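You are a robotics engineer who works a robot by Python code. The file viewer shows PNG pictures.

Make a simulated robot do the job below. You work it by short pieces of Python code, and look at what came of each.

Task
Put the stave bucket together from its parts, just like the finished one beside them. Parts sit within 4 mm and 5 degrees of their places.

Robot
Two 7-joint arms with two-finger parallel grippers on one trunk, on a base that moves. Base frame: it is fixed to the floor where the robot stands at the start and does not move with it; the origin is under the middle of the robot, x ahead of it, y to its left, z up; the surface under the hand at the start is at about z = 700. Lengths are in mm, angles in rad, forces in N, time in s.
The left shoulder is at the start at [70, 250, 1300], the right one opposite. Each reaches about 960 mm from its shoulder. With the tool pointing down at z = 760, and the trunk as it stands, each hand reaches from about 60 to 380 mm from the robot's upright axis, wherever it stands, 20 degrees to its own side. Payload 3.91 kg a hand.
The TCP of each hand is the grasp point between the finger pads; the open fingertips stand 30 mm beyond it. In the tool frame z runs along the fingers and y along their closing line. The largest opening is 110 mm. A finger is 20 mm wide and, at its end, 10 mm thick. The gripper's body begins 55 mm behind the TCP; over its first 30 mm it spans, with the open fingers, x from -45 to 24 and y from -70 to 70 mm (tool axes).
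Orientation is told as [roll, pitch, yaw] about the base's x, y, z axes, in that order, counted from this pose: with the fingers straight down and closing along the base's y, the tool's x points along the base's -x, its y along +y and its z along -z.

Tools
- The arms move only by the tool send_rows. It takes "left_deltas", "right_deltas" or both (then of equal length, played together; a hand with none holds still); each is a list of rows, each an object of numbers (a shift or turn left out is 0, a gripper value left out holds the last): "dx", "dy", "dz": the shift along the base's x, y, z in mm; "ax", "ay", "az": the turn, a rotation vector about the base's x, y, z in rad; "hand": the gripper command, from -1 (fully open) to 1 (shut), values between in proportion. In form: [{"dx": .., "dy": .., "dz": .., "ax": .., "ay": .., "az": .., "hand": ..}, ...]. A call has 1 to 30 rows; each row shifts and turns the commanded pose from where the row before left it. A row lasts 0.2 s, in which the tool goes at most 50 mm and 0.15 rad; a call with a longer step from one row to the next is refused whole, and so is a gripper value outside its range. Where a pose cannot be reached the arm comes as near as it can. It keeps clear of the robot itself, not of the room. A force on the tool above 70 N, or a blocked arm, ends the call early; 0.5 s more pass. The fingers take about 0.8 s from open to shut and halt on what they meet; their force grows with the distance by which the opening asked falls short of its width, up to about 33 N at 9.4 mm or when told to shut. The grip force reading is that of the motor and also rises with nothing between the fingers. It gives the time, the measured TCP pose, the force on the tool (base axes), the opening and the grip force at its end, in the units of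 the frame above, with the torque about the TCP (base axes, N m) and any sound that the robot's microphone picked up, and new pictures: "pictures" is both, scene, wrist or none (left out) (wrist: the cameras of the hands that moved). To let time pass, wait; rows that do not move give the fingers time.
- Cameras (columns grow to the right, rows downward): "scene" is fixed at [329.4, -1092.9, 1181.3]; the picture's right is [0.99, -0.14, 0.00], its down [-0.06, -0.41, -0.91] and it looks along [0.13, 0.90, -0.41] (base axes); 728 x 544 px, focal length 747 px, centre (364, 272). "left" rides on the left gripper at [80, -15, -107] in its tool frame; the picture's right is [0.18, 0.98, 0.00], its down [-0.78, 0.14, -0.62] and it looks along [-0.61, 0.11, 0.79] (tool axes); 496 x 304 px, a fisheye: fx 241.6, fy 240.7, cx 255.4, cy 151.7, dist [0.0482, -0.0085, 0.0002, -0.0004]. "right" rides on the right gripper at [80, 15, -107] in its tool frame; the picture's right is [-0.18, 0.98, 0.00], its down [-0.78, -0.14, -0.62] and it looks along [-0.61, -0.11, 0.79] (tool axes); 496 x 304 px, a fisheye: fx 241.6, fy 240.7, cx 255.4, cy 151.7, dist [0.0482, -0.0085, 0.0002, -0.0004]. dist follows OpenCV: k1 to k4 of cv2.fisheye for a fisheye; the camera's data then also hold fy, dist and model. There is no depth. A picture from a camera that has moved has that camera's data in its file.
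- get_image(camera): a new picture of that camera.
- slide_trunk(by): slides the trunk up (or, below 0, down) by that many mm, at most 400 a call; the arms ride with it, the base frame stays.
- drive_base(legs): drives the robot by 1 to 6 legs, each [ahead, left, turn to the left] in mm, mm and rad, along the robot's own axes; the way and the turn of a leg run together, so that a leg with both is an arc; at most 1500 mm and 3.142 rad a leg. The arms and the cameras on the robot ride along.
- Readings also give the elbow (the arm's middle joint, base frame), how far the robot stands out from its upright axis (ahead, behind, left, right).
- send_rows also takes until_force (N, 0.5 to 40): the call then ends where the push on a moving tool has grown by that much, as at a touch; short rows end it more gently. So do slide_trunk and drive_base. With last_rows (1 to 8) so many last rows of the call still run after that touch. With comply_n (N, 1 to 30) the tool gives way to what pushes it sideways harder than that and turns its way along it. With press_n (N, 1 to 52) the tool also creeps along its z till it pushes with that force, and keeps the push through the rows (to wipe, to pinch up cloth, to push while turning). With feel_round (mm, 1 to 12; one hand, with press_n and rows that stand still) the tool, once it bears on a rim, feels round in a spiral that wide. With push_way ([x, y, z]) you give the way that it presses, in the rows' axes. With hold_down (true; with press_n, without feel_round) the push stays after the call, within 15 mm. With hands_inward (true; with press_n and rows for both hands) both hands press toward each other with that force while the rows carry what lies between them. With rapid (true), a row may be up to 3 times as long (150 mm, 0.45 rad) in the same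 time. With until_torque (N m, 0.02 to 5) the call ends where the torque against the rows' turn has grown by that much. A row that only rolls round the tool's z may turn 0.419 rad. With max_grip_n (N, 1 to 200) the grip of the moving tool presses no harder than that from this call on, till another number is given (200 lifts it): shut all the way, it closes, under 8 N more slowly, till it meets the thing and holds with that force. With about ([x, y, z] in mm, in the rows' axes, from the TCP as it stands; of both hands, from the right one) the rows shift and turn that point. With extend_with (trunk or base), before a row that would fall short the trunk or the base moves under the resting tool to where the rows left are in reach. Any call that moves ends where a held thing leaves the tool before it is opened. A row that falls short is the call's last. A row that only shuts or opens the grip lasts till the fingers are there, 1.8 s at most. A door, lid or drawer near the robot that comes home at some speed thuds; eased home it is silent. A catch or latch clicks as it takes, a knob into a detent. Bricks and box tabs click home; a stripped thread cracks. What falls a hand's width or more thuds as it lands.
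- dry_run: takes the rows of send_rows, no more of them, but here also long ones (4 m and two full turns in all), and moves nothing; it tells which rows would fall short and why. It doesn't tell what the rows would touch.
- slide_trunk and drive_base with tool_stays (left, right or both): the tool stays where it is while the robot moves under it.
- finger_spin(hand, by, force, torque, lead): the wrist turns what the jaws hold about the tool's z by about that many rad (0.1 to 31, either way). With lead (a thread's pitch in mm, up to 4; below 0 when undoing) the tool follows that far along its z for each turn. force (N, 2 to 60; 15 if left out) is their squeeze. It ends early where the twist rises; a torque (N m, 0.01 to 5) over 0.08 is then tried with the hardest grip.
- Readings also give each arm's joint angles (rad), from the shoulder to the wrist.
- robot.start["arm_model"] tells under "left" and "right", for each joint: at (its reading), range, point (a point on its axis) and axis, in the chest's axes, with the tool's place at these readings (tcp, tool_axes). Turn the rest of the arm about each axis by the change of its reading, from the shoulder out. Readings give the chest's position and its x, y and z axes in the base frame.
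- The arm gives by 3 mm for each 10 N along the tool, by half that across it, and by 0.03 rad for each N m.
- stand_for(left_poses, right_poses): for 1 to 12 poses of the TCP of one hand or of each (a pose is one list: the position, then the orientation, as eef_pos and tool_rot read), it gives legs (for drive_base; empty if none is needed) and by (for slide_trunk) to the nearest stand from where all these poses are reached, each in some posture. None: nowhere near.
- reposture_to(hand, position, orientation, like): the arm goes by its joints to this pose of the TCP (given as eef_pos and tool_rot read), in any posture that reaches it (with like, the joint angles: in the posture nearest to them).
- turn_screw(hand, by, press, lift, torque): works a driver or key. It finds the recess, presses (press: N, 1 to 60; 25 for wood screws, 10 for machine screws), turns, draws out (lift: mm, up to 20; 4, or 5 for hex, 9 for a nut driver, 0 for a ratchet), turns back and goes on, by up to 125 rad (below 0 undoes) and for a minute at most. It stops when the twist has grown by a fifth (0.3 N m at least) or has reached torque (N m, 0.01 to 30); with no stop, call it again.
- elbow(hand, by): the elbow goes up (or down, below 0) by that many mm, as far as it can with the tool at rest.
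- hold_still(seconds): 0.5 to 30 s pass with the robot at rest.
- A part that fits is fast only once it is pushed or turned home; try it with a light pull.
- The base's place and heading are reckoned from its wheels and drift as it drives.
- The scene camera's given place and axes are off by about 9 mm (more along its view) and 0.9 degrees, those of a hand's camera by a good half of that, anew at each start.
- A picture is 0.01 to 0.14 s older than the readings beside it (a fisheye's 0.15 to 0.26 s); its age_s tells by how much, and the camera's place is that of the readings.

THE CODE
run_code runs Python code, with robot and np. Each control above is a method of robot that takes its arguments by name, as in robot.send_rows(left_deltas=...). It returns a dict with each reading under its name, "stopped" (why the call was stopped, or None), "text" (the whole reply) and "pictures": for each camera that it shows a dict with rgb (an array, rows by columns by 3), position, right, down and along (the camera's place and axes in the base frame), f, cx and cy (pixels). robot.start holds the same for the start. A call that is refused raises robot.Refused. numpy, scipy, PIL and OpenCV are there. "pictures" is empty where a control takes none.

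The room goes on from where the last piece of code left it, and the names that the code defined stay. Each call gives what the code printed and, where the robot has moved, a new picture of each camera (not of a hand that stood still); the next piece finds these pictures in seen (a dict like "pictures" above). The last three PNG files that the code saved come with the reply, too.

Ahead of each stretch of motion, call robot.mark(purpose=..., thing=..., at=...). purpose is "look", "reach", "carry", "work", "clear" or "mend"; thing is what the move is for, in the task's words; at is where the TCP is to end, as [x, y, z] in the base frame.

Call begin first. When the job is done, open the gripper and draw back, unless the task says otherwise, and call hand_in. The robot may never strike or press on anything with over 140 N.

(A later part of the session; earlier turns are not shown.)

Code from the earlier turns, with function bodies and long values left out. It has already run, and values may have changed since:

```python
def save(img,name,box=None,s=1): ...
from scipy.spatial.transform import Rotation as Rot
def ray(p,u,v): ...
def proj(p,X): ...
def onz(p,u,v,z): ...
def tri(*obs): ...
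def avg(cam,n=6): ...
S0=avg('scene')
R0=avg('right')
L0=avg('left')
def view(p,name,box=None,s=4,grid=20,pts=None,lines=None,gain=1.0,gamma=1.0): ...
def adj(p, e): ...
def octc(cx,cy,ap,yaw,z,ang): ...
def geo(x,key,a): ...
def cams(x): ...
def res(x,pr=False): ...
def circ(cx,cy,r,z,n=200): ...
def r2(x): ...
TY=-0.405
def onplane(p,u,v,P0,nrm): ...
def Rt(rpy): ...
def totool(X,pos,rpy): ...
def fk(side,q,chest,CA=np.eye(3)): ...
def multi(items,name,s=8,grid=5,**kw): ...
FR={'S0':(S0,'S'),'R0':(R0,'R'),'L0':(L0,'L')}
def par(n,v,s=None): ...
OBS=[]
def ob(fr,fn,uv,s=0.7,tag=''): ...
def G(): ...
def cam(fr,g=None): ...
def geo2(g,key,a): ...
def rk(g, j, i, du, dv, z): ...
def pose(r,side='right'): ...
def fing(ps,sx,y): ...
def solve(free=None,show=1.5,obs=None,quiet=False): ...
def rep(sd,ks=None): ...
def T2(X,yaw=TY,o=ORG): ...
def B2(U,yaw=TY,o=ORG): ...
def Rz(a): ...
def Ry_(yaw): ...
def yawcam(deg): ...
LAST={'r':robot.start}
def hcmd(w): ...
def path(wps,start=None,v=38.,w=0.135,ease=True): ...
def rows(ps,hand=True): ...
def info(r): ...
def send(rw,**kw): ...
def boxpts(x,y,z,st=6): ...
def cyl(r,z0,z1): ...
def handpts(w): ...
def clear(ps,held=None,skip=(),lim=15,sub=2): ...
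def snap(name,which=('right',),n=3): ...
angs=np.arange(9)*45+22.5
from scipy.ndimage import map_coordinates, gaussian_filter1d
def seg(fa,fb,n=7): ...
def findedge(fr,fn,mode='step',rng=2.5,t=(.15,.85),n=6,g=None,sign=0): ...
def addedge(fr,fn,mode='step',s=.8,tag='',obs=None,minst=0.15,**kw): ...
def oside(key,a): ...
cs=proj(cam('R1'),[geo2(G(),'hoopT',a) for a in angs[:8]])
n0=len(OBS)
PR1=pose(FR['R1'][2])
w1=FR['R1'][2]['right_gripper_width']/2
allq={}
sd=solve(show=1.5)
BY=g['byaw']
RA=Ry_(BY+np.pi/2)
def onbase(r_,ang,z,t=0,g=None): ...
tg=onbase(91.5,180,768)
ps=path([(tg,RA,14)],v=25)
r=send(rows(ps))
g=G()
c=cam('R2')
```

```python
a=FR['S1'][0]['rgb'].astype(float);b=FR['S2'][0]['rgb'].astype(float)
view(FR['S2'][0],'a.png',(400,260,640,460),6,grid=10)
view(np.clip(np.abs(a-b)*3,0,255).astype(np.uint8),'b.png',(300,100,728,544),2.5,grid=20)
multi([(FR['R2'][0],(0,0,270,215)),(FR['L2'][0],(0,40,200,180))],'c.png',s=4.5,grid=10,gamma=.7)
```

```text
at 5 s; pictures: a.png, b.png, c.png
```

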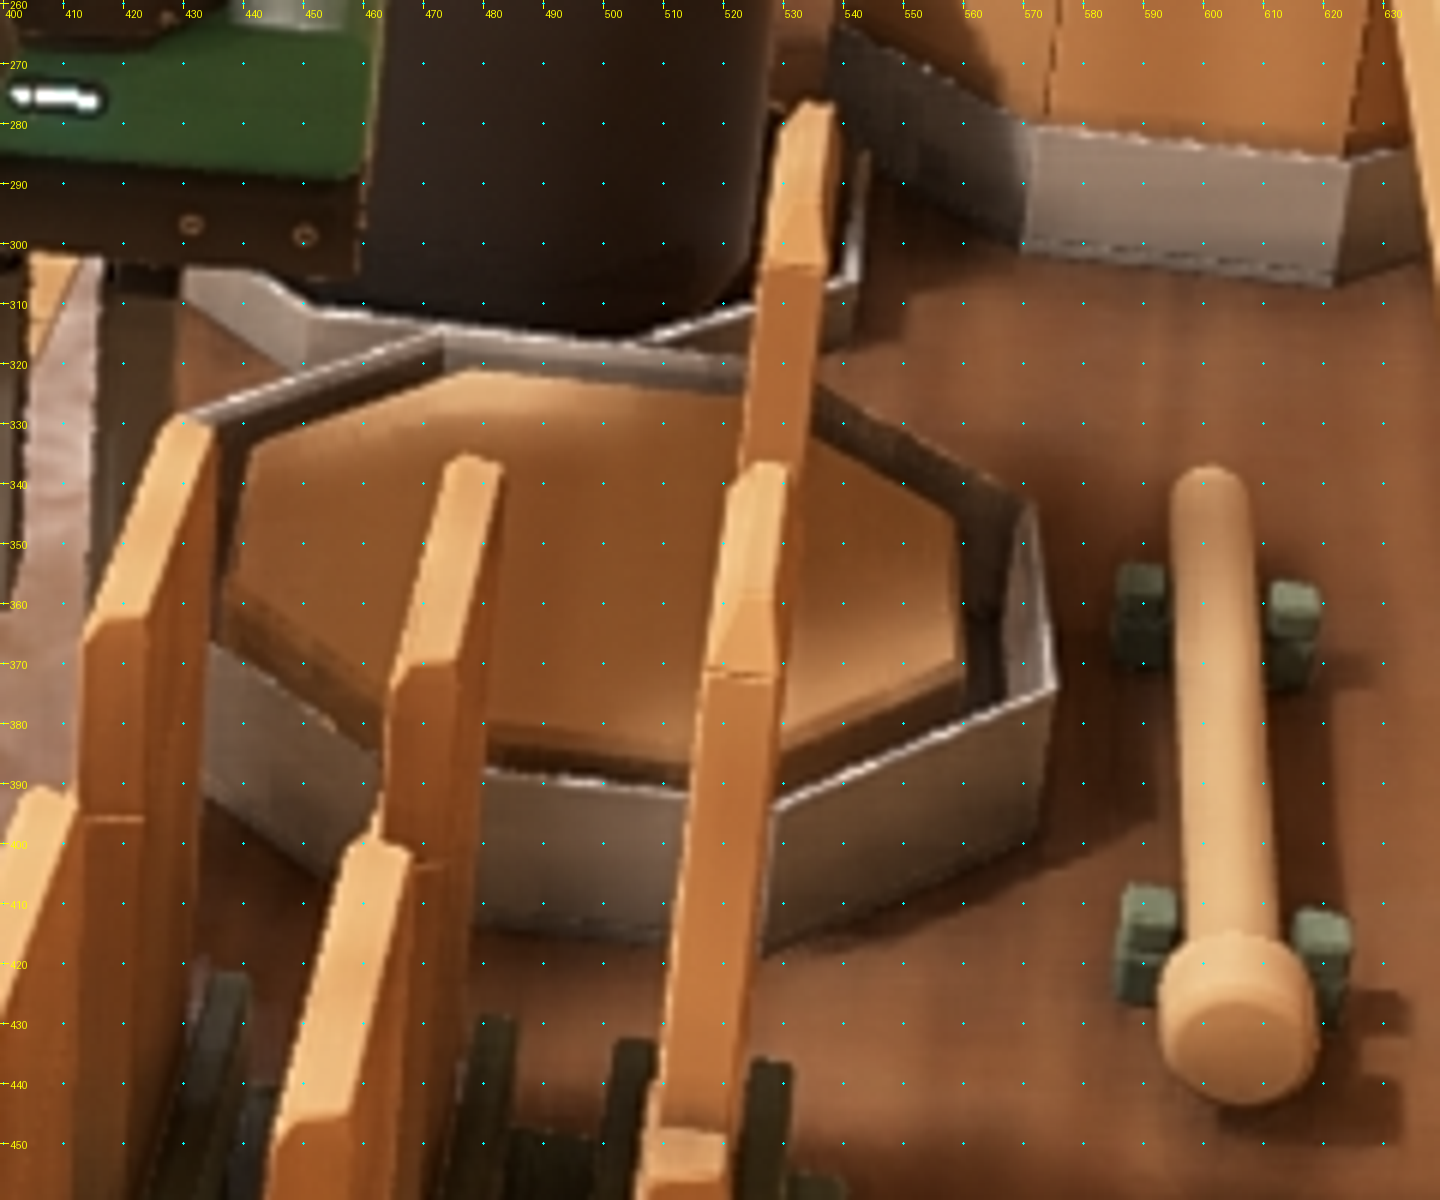

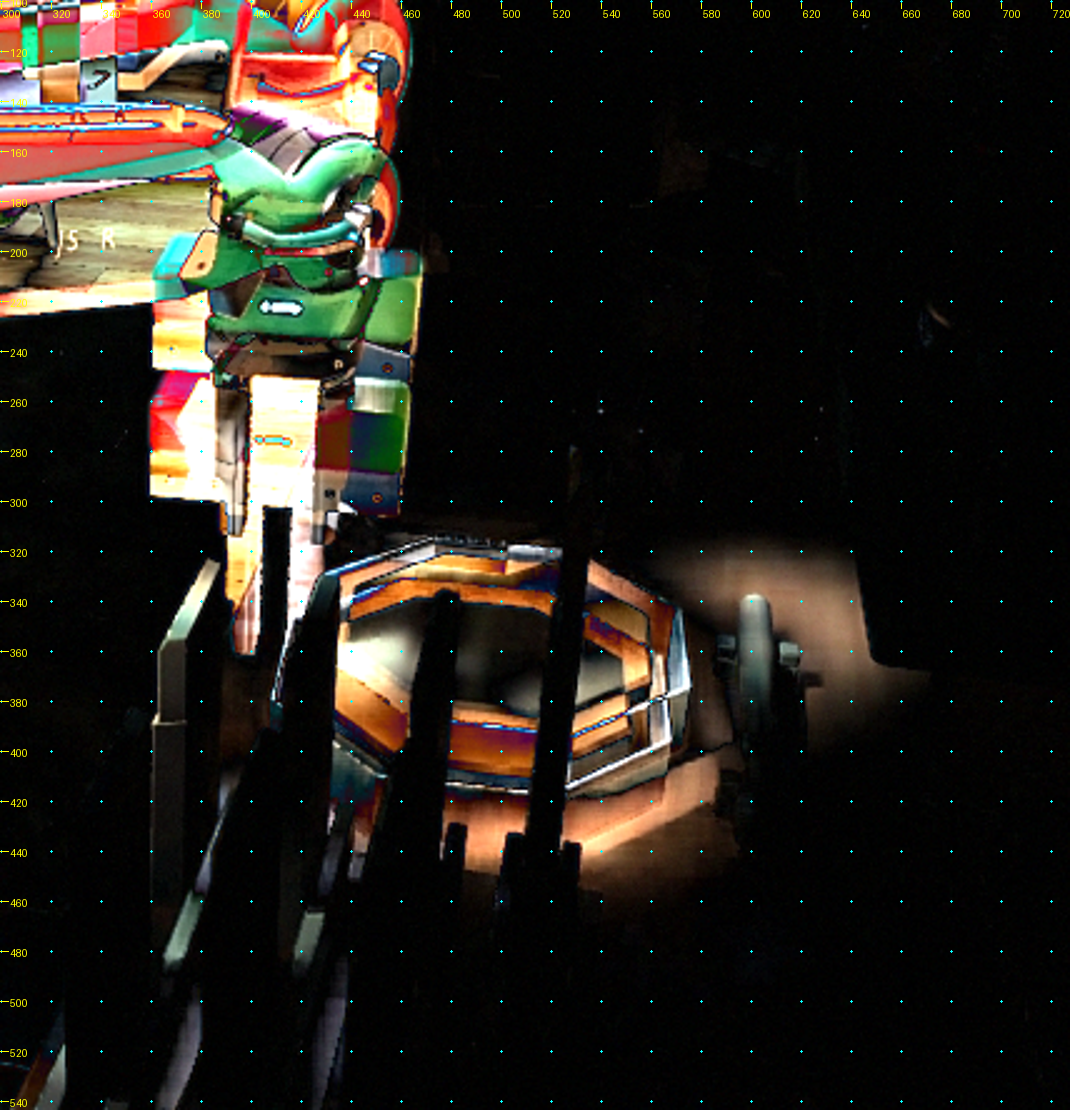

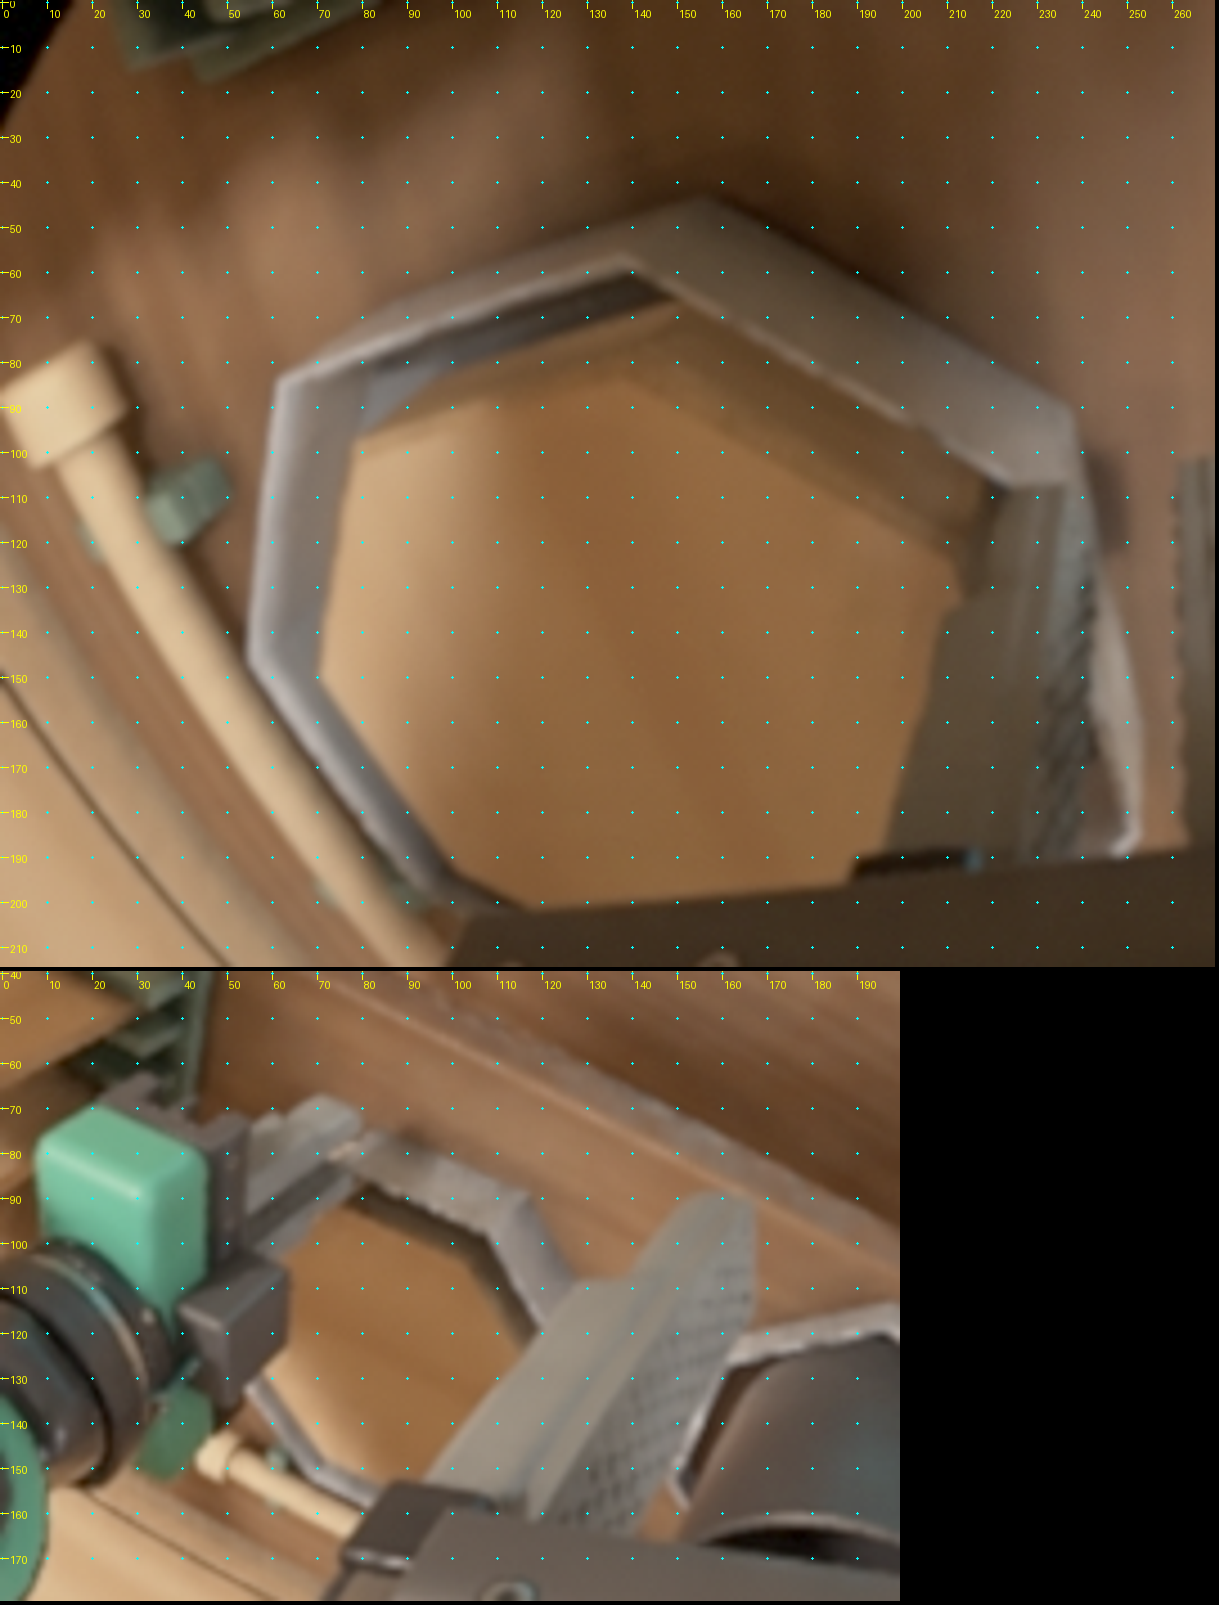

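```python
def bpt(g,ep,r_,t,ang,z):
    return B2([r_,t,z],g['byaw'+ep]+np.radians(ang),(g['bx'+ep],g['by'+ep]))
T8=np.tan(np.pi/8)
def bcor(ep,key,a):
    # corner at angle a of rim / plate / foot
    def f(g):
        ap,z={'h':(g['ap'],g['zT']),'p':(g['app'],g['zp']),'b':(g['ap'],g['z0'])}[key]
        return bpt(g,ep,ap,ap*T8,a-22.5,z)
    return f
def bside(ep,key,a): return seg(bcor(ep,key,a-22.5),bcor(ep,key,a+22.5))
def newep(ep,x,y,yaw): par('bx'+ep,x);par('by'+ep,y);par('byaw'+ep,yaw)
newep('2',600,-355,BY)
for fr,key,d in [('S2','h',{-22.5:(575.5,373.5),22.5:(571.5,342.5),112.5:(473.5,315.5),292.5:(528.5,394)}),('S2','p',{112.5:(477.5,321),157.5:(442,334),22.5:(558.5,345),-22.5:(559,369)}),
  ('R2','h',{247.5:(138,57.5),292.5:(62,84.5),337.5:(55.5,146),157.5:(251,186)}),('R2','p',{247.5:(137,83),292.5:(77.5,101),202.5:(210,124)}),('R2','b',{247.5:(155.5,43),202.5:(238,90)}),('L2','h',{157.5:(108,97),-22.5:(70,150.5)})]:
    for a,uv in d.items(): ob(fr,bcor('2',key,a),uv,.8,f'{key}{a}')
PR2=pose(FR['R2'][2]);w2=FR['R2'][2]['right_gripper_width']/2
ob('S2',fing(PR2,1,w2+.7),(401.3,361.2),.6,'t')
sd=solve(show=2);rep(sd,[k for k in sd if k[0]!='d'])
g=G();print(T2([g['bx'],g['by'],0]),T2([g['bx2'],g['by2'],0]),np.degrees(g['byaw2']-TY))
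```

```text
off R0 hoopT 202.5 [ 2.05 -0.49]
  off R0 hoopT -67.5 [-1.71 -2.03]
  off R0 plate 202.5 [2.1  0.82]
  off L0 plate -67.5 [0.54 2.02]
  off S2 h-22.5 [-1.22  7.42]
  off S2 h22.5 [-0.26  6.42]
  off S2 h112.5 [-1.51  4.2 ]
  off S2 h292.5 [-0.62  7.16]
  off S2 p112.5 [-1.04  5.3 ]
  off S2 p157.5 [-1.21  4.79]
  off S2 p22.5 [-1.15  5.43]
  off S2 p-22.5 [-0.08  7.15]
  off R2 b202.5 [-3.35  1.61]
  off L2 h157.5 [0.7  2.09]
  off L2 h-22.5 [-0.79  2.53]
S0=0.3±1.0; S1=-9.5±1.0; S2=-11.4±1.7; S3=-0.0050±0.0011; S4=0.0018±0.0012; S5=0.0003±0.0015; R0=3.7±0.5; R1=1.5±0.6; R2=1.2±0.7; R3=-0.0046±0.0020; R4=-0.0065±0.0019; R5=0.0038±0.0017; L0=1.8±0.5; L1=4.2±0.6; L2=0.6±0.9; L3=-0.0009±0.0027; L4=0.0094±0.0023; L5=0.0020±0.0019; bx=578.9±0.4; by=-388.5±0.4; byaw=-0.3322±0.0027; ap=87.4±0.2; zT=731.4±0.8; z0=697.4±1.0; app=70.8±0.2; zp=731.3±0.8; ux=647.6±0.8; uy=-145.3±0.9; uyaw=-0.3972±0.0074; uap=85.3±0.4; uh=17.9±0.7; fx=840.7±1.4; fy=-105.2±1.8; fyaw=-0.4054±0.0146; fz=807.2±1.2; kx=412.6±0.5; ky=-549.2±0.5; kyaw=-0.4067±0.0045; kdu=45.7±0.4; kdv=109.0±0.7; sw=58.8±0.6; kz=846.2±0.7; ftip=30.1±0.5; fw=9.7±0.2; bx2=599.2±0.6; by2=-361.3±0.5; byaw2=-0.3481±0.0040
[0.07 1.81 0.  ] [ 8.05 34.79  0.  ] 3.2610319266247028
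at 5 s; pictures: none, as the robot has not moved
```

```python
OBS[:]=[o for o in OBS if not(o[0] in('R2','L2','S2') and o[4]!='t')]
old={k:FR[k+'2'][0] for k in 'RSL'}
snap('2',('right','scene','left'))
for k in 'RSL': print(k,np.abs(old[k]['rgb'].astype(float)-FR[k+'2'][0]['rgb']).mean())
q=robot.get_image(camera='scene');print(q.get('clock'),q['text'][:200])
view(FR['S2'][0],'a.png',(400,260,640,460),6,grid=10)
multi([(FR['R2'][0],(0,0,270,215)),(FR['L2'][0],(0,40,200,180))],'c.png',s=4.5,grid=10,gamma=.7)
```

```text
R 1.4862982809847198
S 0.4879285848954967
L 1.6310041737408036
None taken
at 5 s; pictures: a.png, c.png
```

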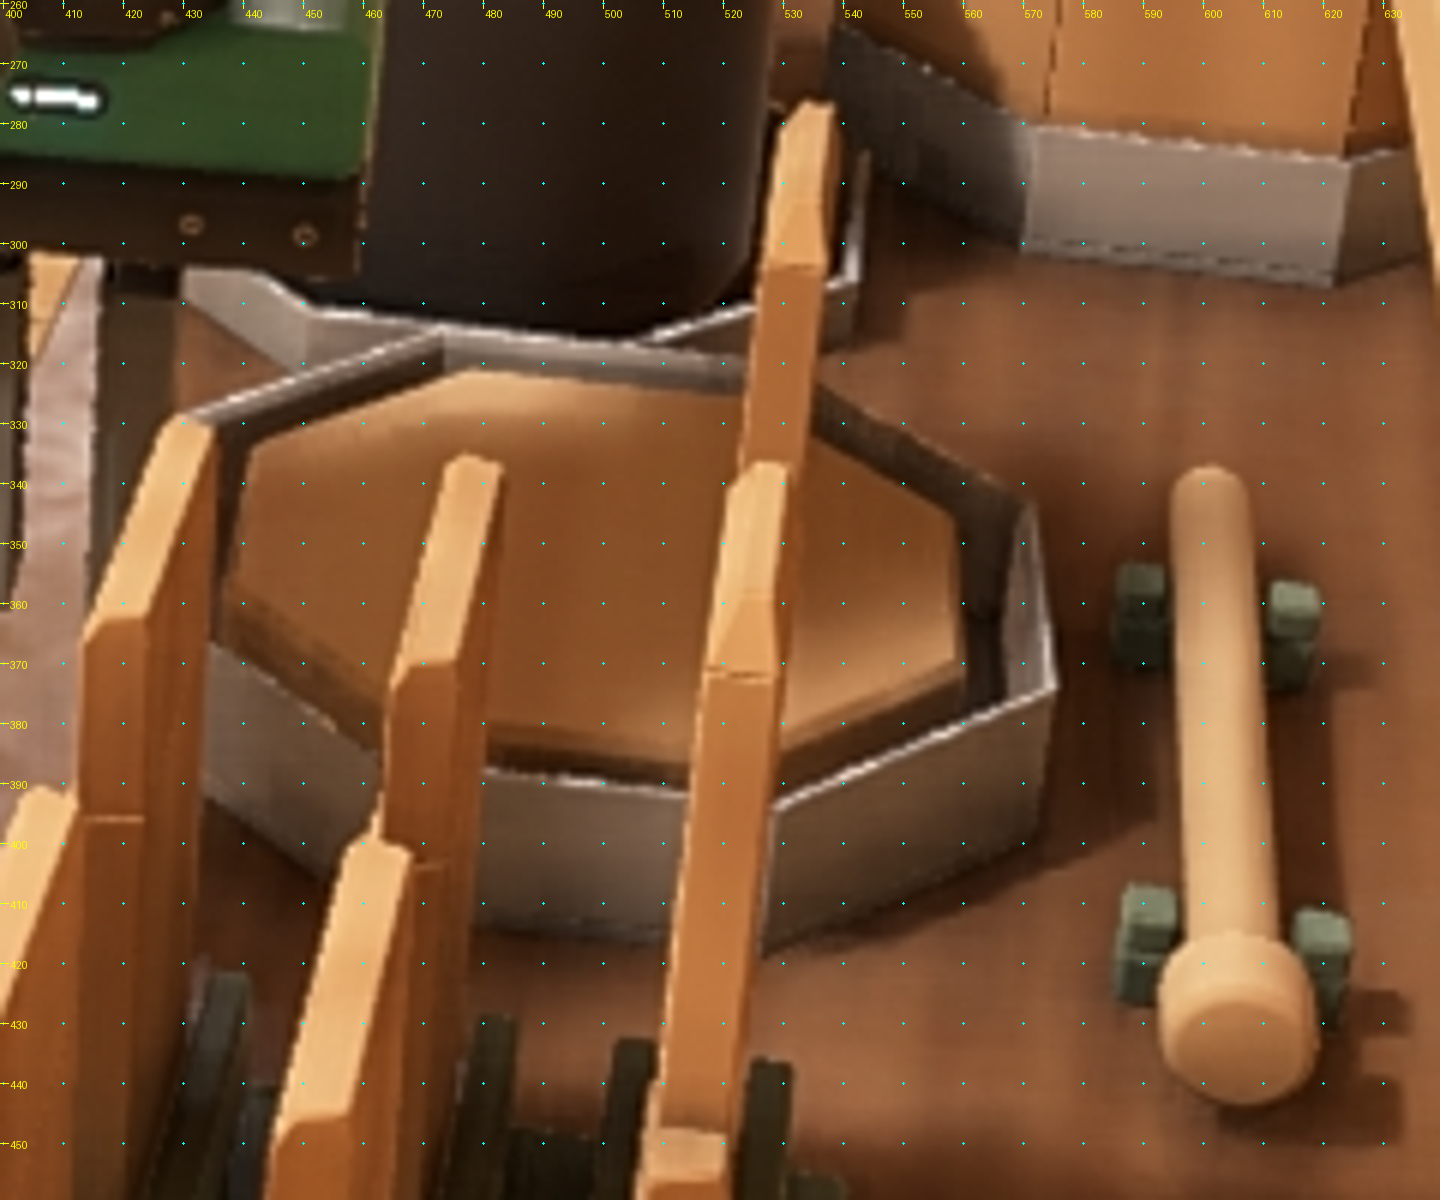

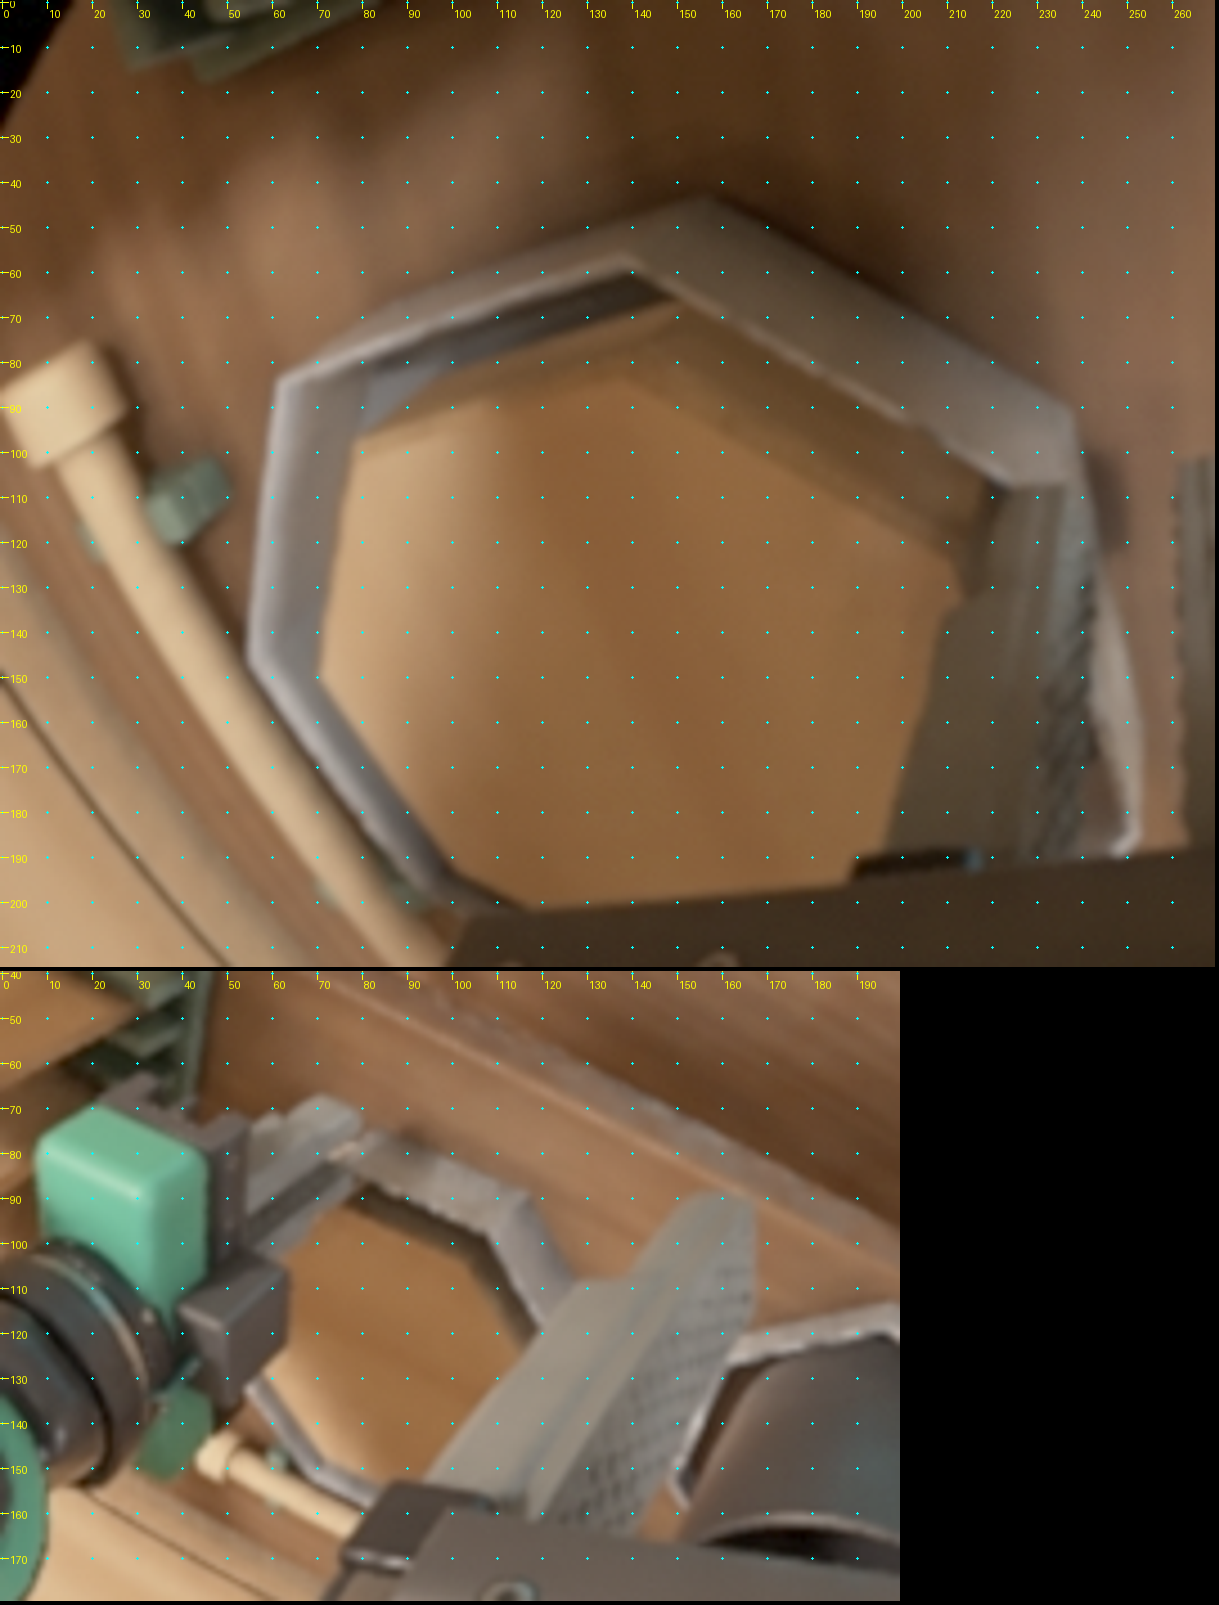

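```python
print([FR[k+'2'][0].get('age_s') for k in 'RSL'])
r=robot.hold_still(seconds=0.6);LAST['r']=r;info(r)
old={k:FR[k+'2'][0] for k in 'RSL'}
snap('2',('right','scene','left'))
for k in 'RSL': print(k,np.abs(old[k]['rgb'].astype(float)-FR[k+'2'][0]['rgb']).mean(),FR[k+'2'][0].get('age_s'))
view(FR['S2'][0],'a.png',(400,260,640,460),6,grid=10)
multi([(FR['R2'][0],(0,0,270,215)),(FR['L2'][0],(0,40,200,180))],'c.png',s=4.5,grid=10,gamma=.7)
```

```text
[0.221, 0.086, 0.218]
t 5.4 stop: None | pos [ 493.4 -357.9  768.5] uv [-90.54  -3.78] rot [0.0, -0.001, 1.242] F [-0.1, 0.1, -1.4] M [0.0, -0.03, 0.01] w 13.6 gf 0.1
   q [0.284, 0.787, -0.658, 1.649, 0.798, -1.429, -0.73] elbow [166.6, -523.4, 1023.7] chest [2.5, -1.1, 1300.6] {}
R 4.281170415959253 0.221
S 1.9478989913273002 0.085
L 2.625702992359932 0.218
at 5 s; pictures: scene, a.png, c.png
```

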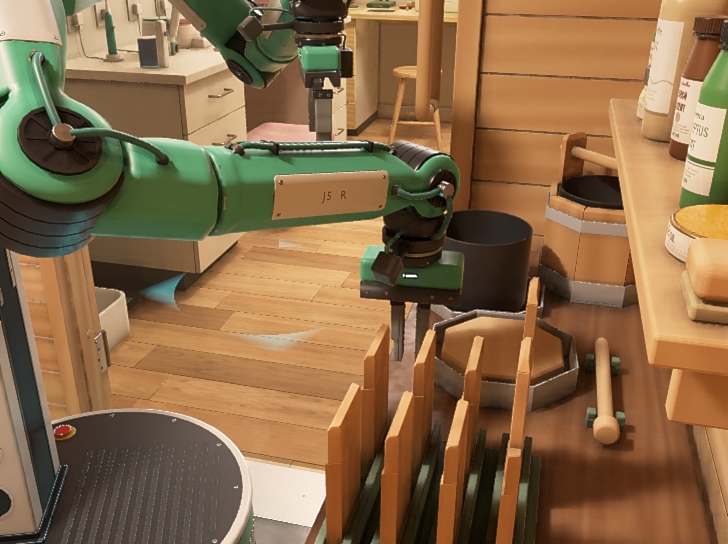

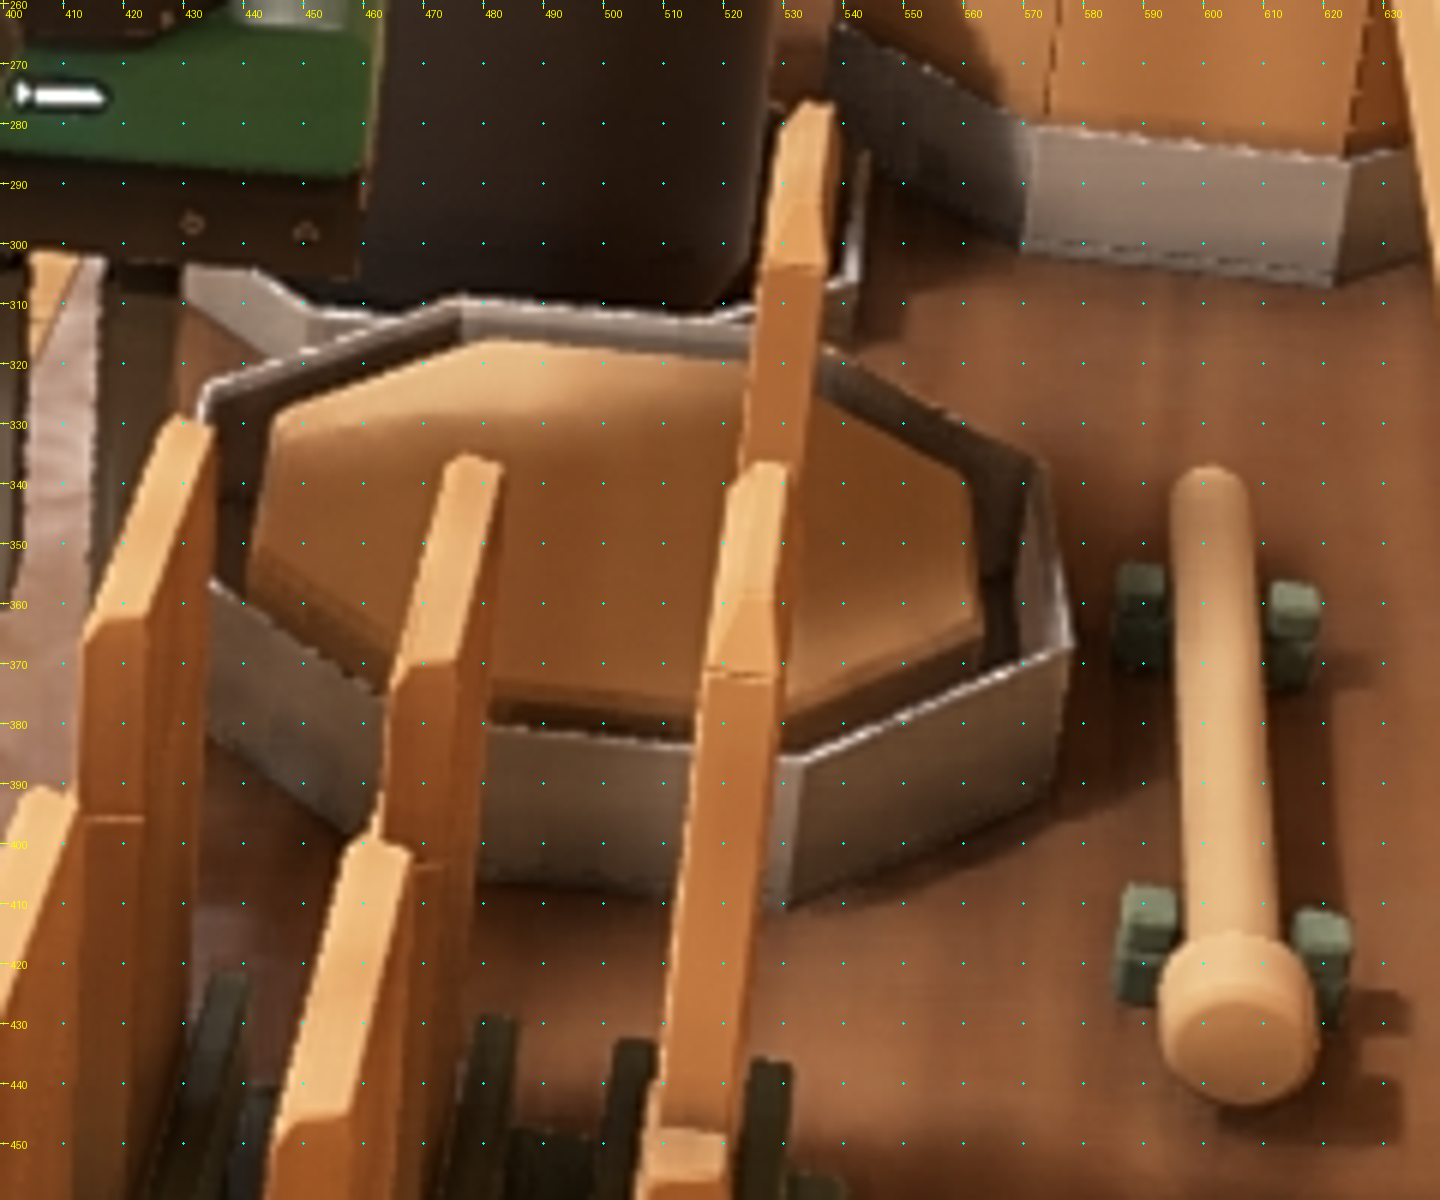

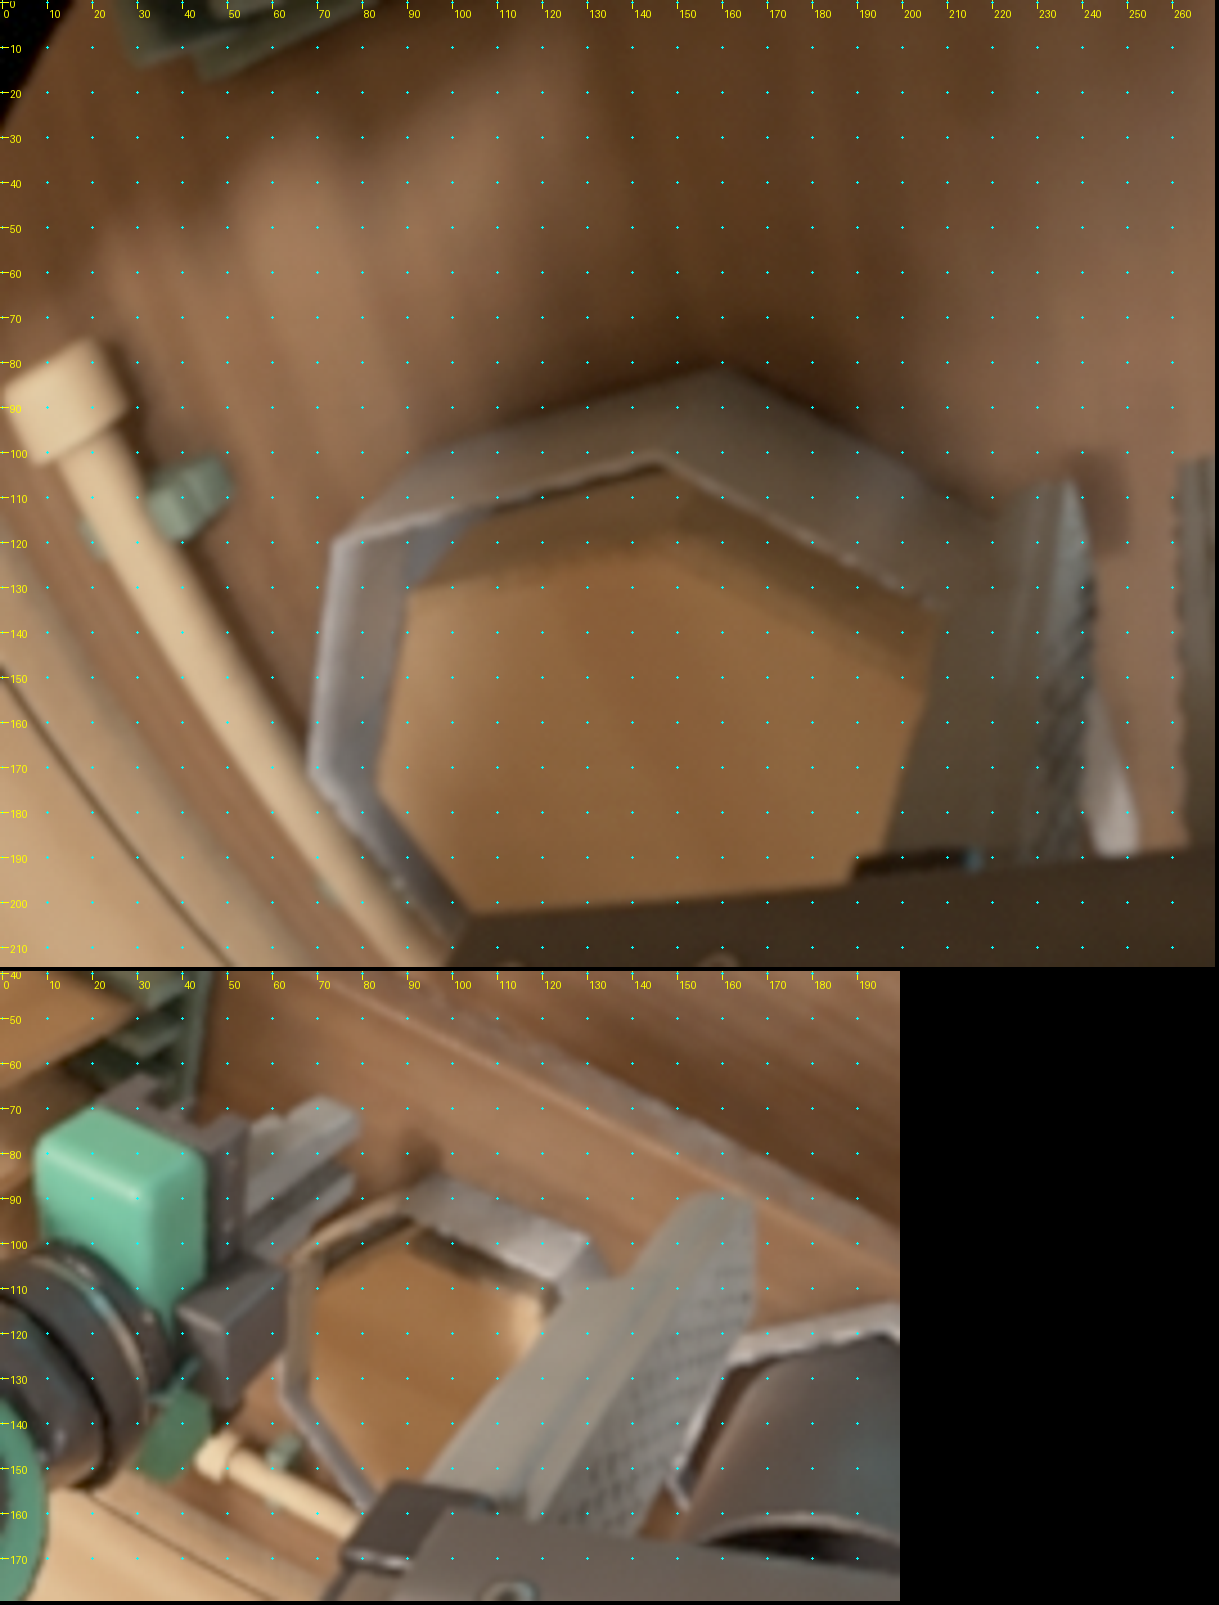

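```python
OBS[:]=[o for o in OBS if o[0] not in('R2','L2','S2')]
# each hand picture gets a small pose error of its own
def cam(fr,g=None):
    g=g or G();p,c=FR[fr][:2]
    e=np.array([g[f'{c}{i}'] for i in range(6)])
    if fr+'_0' in g: e=e+np.array([g[f'{fr}_{i}'] for i in range(6)])
    return adj(p,e)
def frerr(fr,s=.5,a=.0015):
    for i in range(6): par(f'{fr}_{i}',0,s if i<3 else a)
frerr('R1',1.5,.004);frerr('R2');frerr('R0')
OBS[:]=[o for o in OBS if not(o[0]=='R1' and o[4]=='tipR')]
for fr,key,d in [('S2','h',{-22.5:(578,366.5),22.5:(573.5,336.5),112.5:(476,309),292.5:(533,386.5),157.5:(434,324)}),('S2','p',{112.5:(480.5,316),157.5:(445,329),22.5:(561,339),-22.5:(562.5,362)}),('S2','b',{292.5:(531,411.5)}),
  ('R2','h',{247.5:(146,100.5),292.5:(75,119.5),337.5:(69,171)}),('R2','p',{247.5:(145,123.5),292.5:(90,134),337.5:(83,174)}),('R2','b',{247.5:(161,81)}),('L2','h',{157.5:(122.5,108),202.5:(90,92),247.5:(65,103),292.5:(62.5,134)})]:
    for a,uv in d.items(): ob(fr,bcor('2',key,a),uv,.8,f'{key}{a}')
PR2=pose(FR['R2'][2])
ob('S2',fing(PR2,1,w2+.7),(401.8,361.0),.8,'t')
sd=solve(show=2);rep(sd,[k for k in sd if k[0]!='d'])
g=G();print(T2([g['bx'],g['by'],0]),T2([g['bx2'],g['by2'],0]),np.degrees(g['byaw2']-TY),T2([g['ux'],g['uy'],0]))
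```

```text
off R0 hoopT 202.5 [ 2.01 -0.66]
  off R0 hoopT -67.5 [-1.98 -2.14]
  off R2 p247.5 [ 1.57 -2.51]
  off L2 h202.5 [-2.28  0.27]
  off L2 h247.5 [-2.07  2.29]
S0=0.6±1.0; S1=-8.9±1.0; S2=-10.5±1.9; S3=-0.0041±0.0011; S4=0.0020±0.0013; S5=-0.0031±0.0016; R0=3.2±0.7; R1=1.2±0.7; R2=1.5±0.9; R3=-0.0079±0.0026; R4=-0.0051±0.0024; R5=0.0004±0.0022; L0=2.3±0.5; L1=4.3±0.7; L2=0.5±0.9; L3=-0.0008±0.0028; L4=0.0064±0.0025; L5=-0.0001±0.0020; bx=579.1±0.6; by=-389.4±0.6; byaw=-0.3297±0.0030; ap=87.3±0.2; zT=732.6±0.9; z0=699.0±1.0; app=70.9±0.3; zp=732.2±0.9; ux=647.4±0.8; uy=-146.0±1.0; uyaw=-0.3928±0.0072; uap=85.2±0.4; uh=17.6±0.7; fx=840.6±1.5; fy=-104.5±1.9; fyaw=-0.4010±0.0146; fz=808.3±1.2; kx=413.4±0.5; ky=-549.7±0.6; kyaw=-0.4046±0.0044; kdu=45.5±0.4; kdv=108.8±0.7; sw=58.8±0.6; kz=846.7±0.7; ftip=30.1±0.5; fw=9.7±0.2; bx2=614.4±0.7; by2=-334.2±0.8; byaw2=-0.3344±0.0038; R1_0=0.3±0.9; R1_1=-0.5±0.9; R1_2=-2.0±1.0; R1_3=0.0009±0.0031; R1_4=-0.0021±0.0033; R1_5=0.0005±0.0030; R2_0=0.0±0.5; R2_1=0.0±0.5; R2_2=-0.2±0.5; R2_3=-0.0002±0.0015; R2_4=-0.0003±0.0014; R2_5=-0.0005±0.0015; R0_0=0.0±0.5; R0_1=0.1±0.5; R0_2=0.4±0.6; R0_3=-0.0004±0.0014; R0_4=0.0002±0.0014; R0_5=0.0004±0.0014
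[0.62 1.05 0.  ] [11.35 65.72  0.  ] 4.043180200877766 [-32.43 251.63   0.  ]
at 5 s; pictures: none, as the robot has not moved
```

```python
EP='2'
def onb(r_,ang,z,t=0): return bpt(G(),EP,r_,t,ang,z)
g=G();RA=Ry_(g['byaw2']+np.pi/2)
tg=onb(91.5,180,767);p0=pose(LAST['r'])[0]
robot.mark(purpose='reach',thing='bucket base (front rim)',at=[float(x) for x in onb(91.5,180,750)])
ps=path([((p0+tg)/2+[0,0,5],RA,14),(tg,RA,14)],v=25);clear(ps,lim=20)
STILL=[{},{}]
STILL=[dict(dx=0.),dict(dx=0.)]
def err(tg,Rm):
    p,Rr=pose(LAST['r']);print('   err tool-axes',Rm.T@(p-tg),'mrad',Rm.T@Rot.from_matrix(Rr@Rm.T).as_rotvec()*1000)
r=send(rows(ps)+STILL);info(r);err(tg,RA)
snap('3',('right','scene'))
g=G();c=cam('R3')
def ring(c,ep,keys=('h','p'),g=None,n=5):
    g=g or G();return np.concatenate([proj(c,np.linspace(bcor(ep,k,a-22.5)(g),bcor(ep,k,a+22.5)(g),n)) for k in keys for a in range(0,360,45)])
view(FR['R3'][0],'a.png',(40,0,320,200),5.5,grid=10,gamma=.7,pts=ring(c,'2'))
view(FR['S3'][0],'b.png',(380,280,600,420),6,grid=10,pts=ring(cam('S3'),'2',n=2))
```

```text
rows 4 near: {}
t 6.6 stop: None | pos [ 527.8 -305.8  768.1] uv [-79.45  57.66] rot [0.001, 0.001, 1.242] F [0.6, -0.1, -0.4] M [-0.01, 0.01, 0.02] w 13.6 gf 0.0
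   q [0.384, 0.656, -0.712, 1.571, 0.74, -1.485, -0.696] elbow [202.2, -484.5, 1002.6] chest [2.5, -1.0, 1300.6] {}
   err tool-axes [ 1.64 -0.36 -1.1 ] mrad [-1.    1.   -5.64]
at 7 s; pictures: scene, right, a.png, b.png
```

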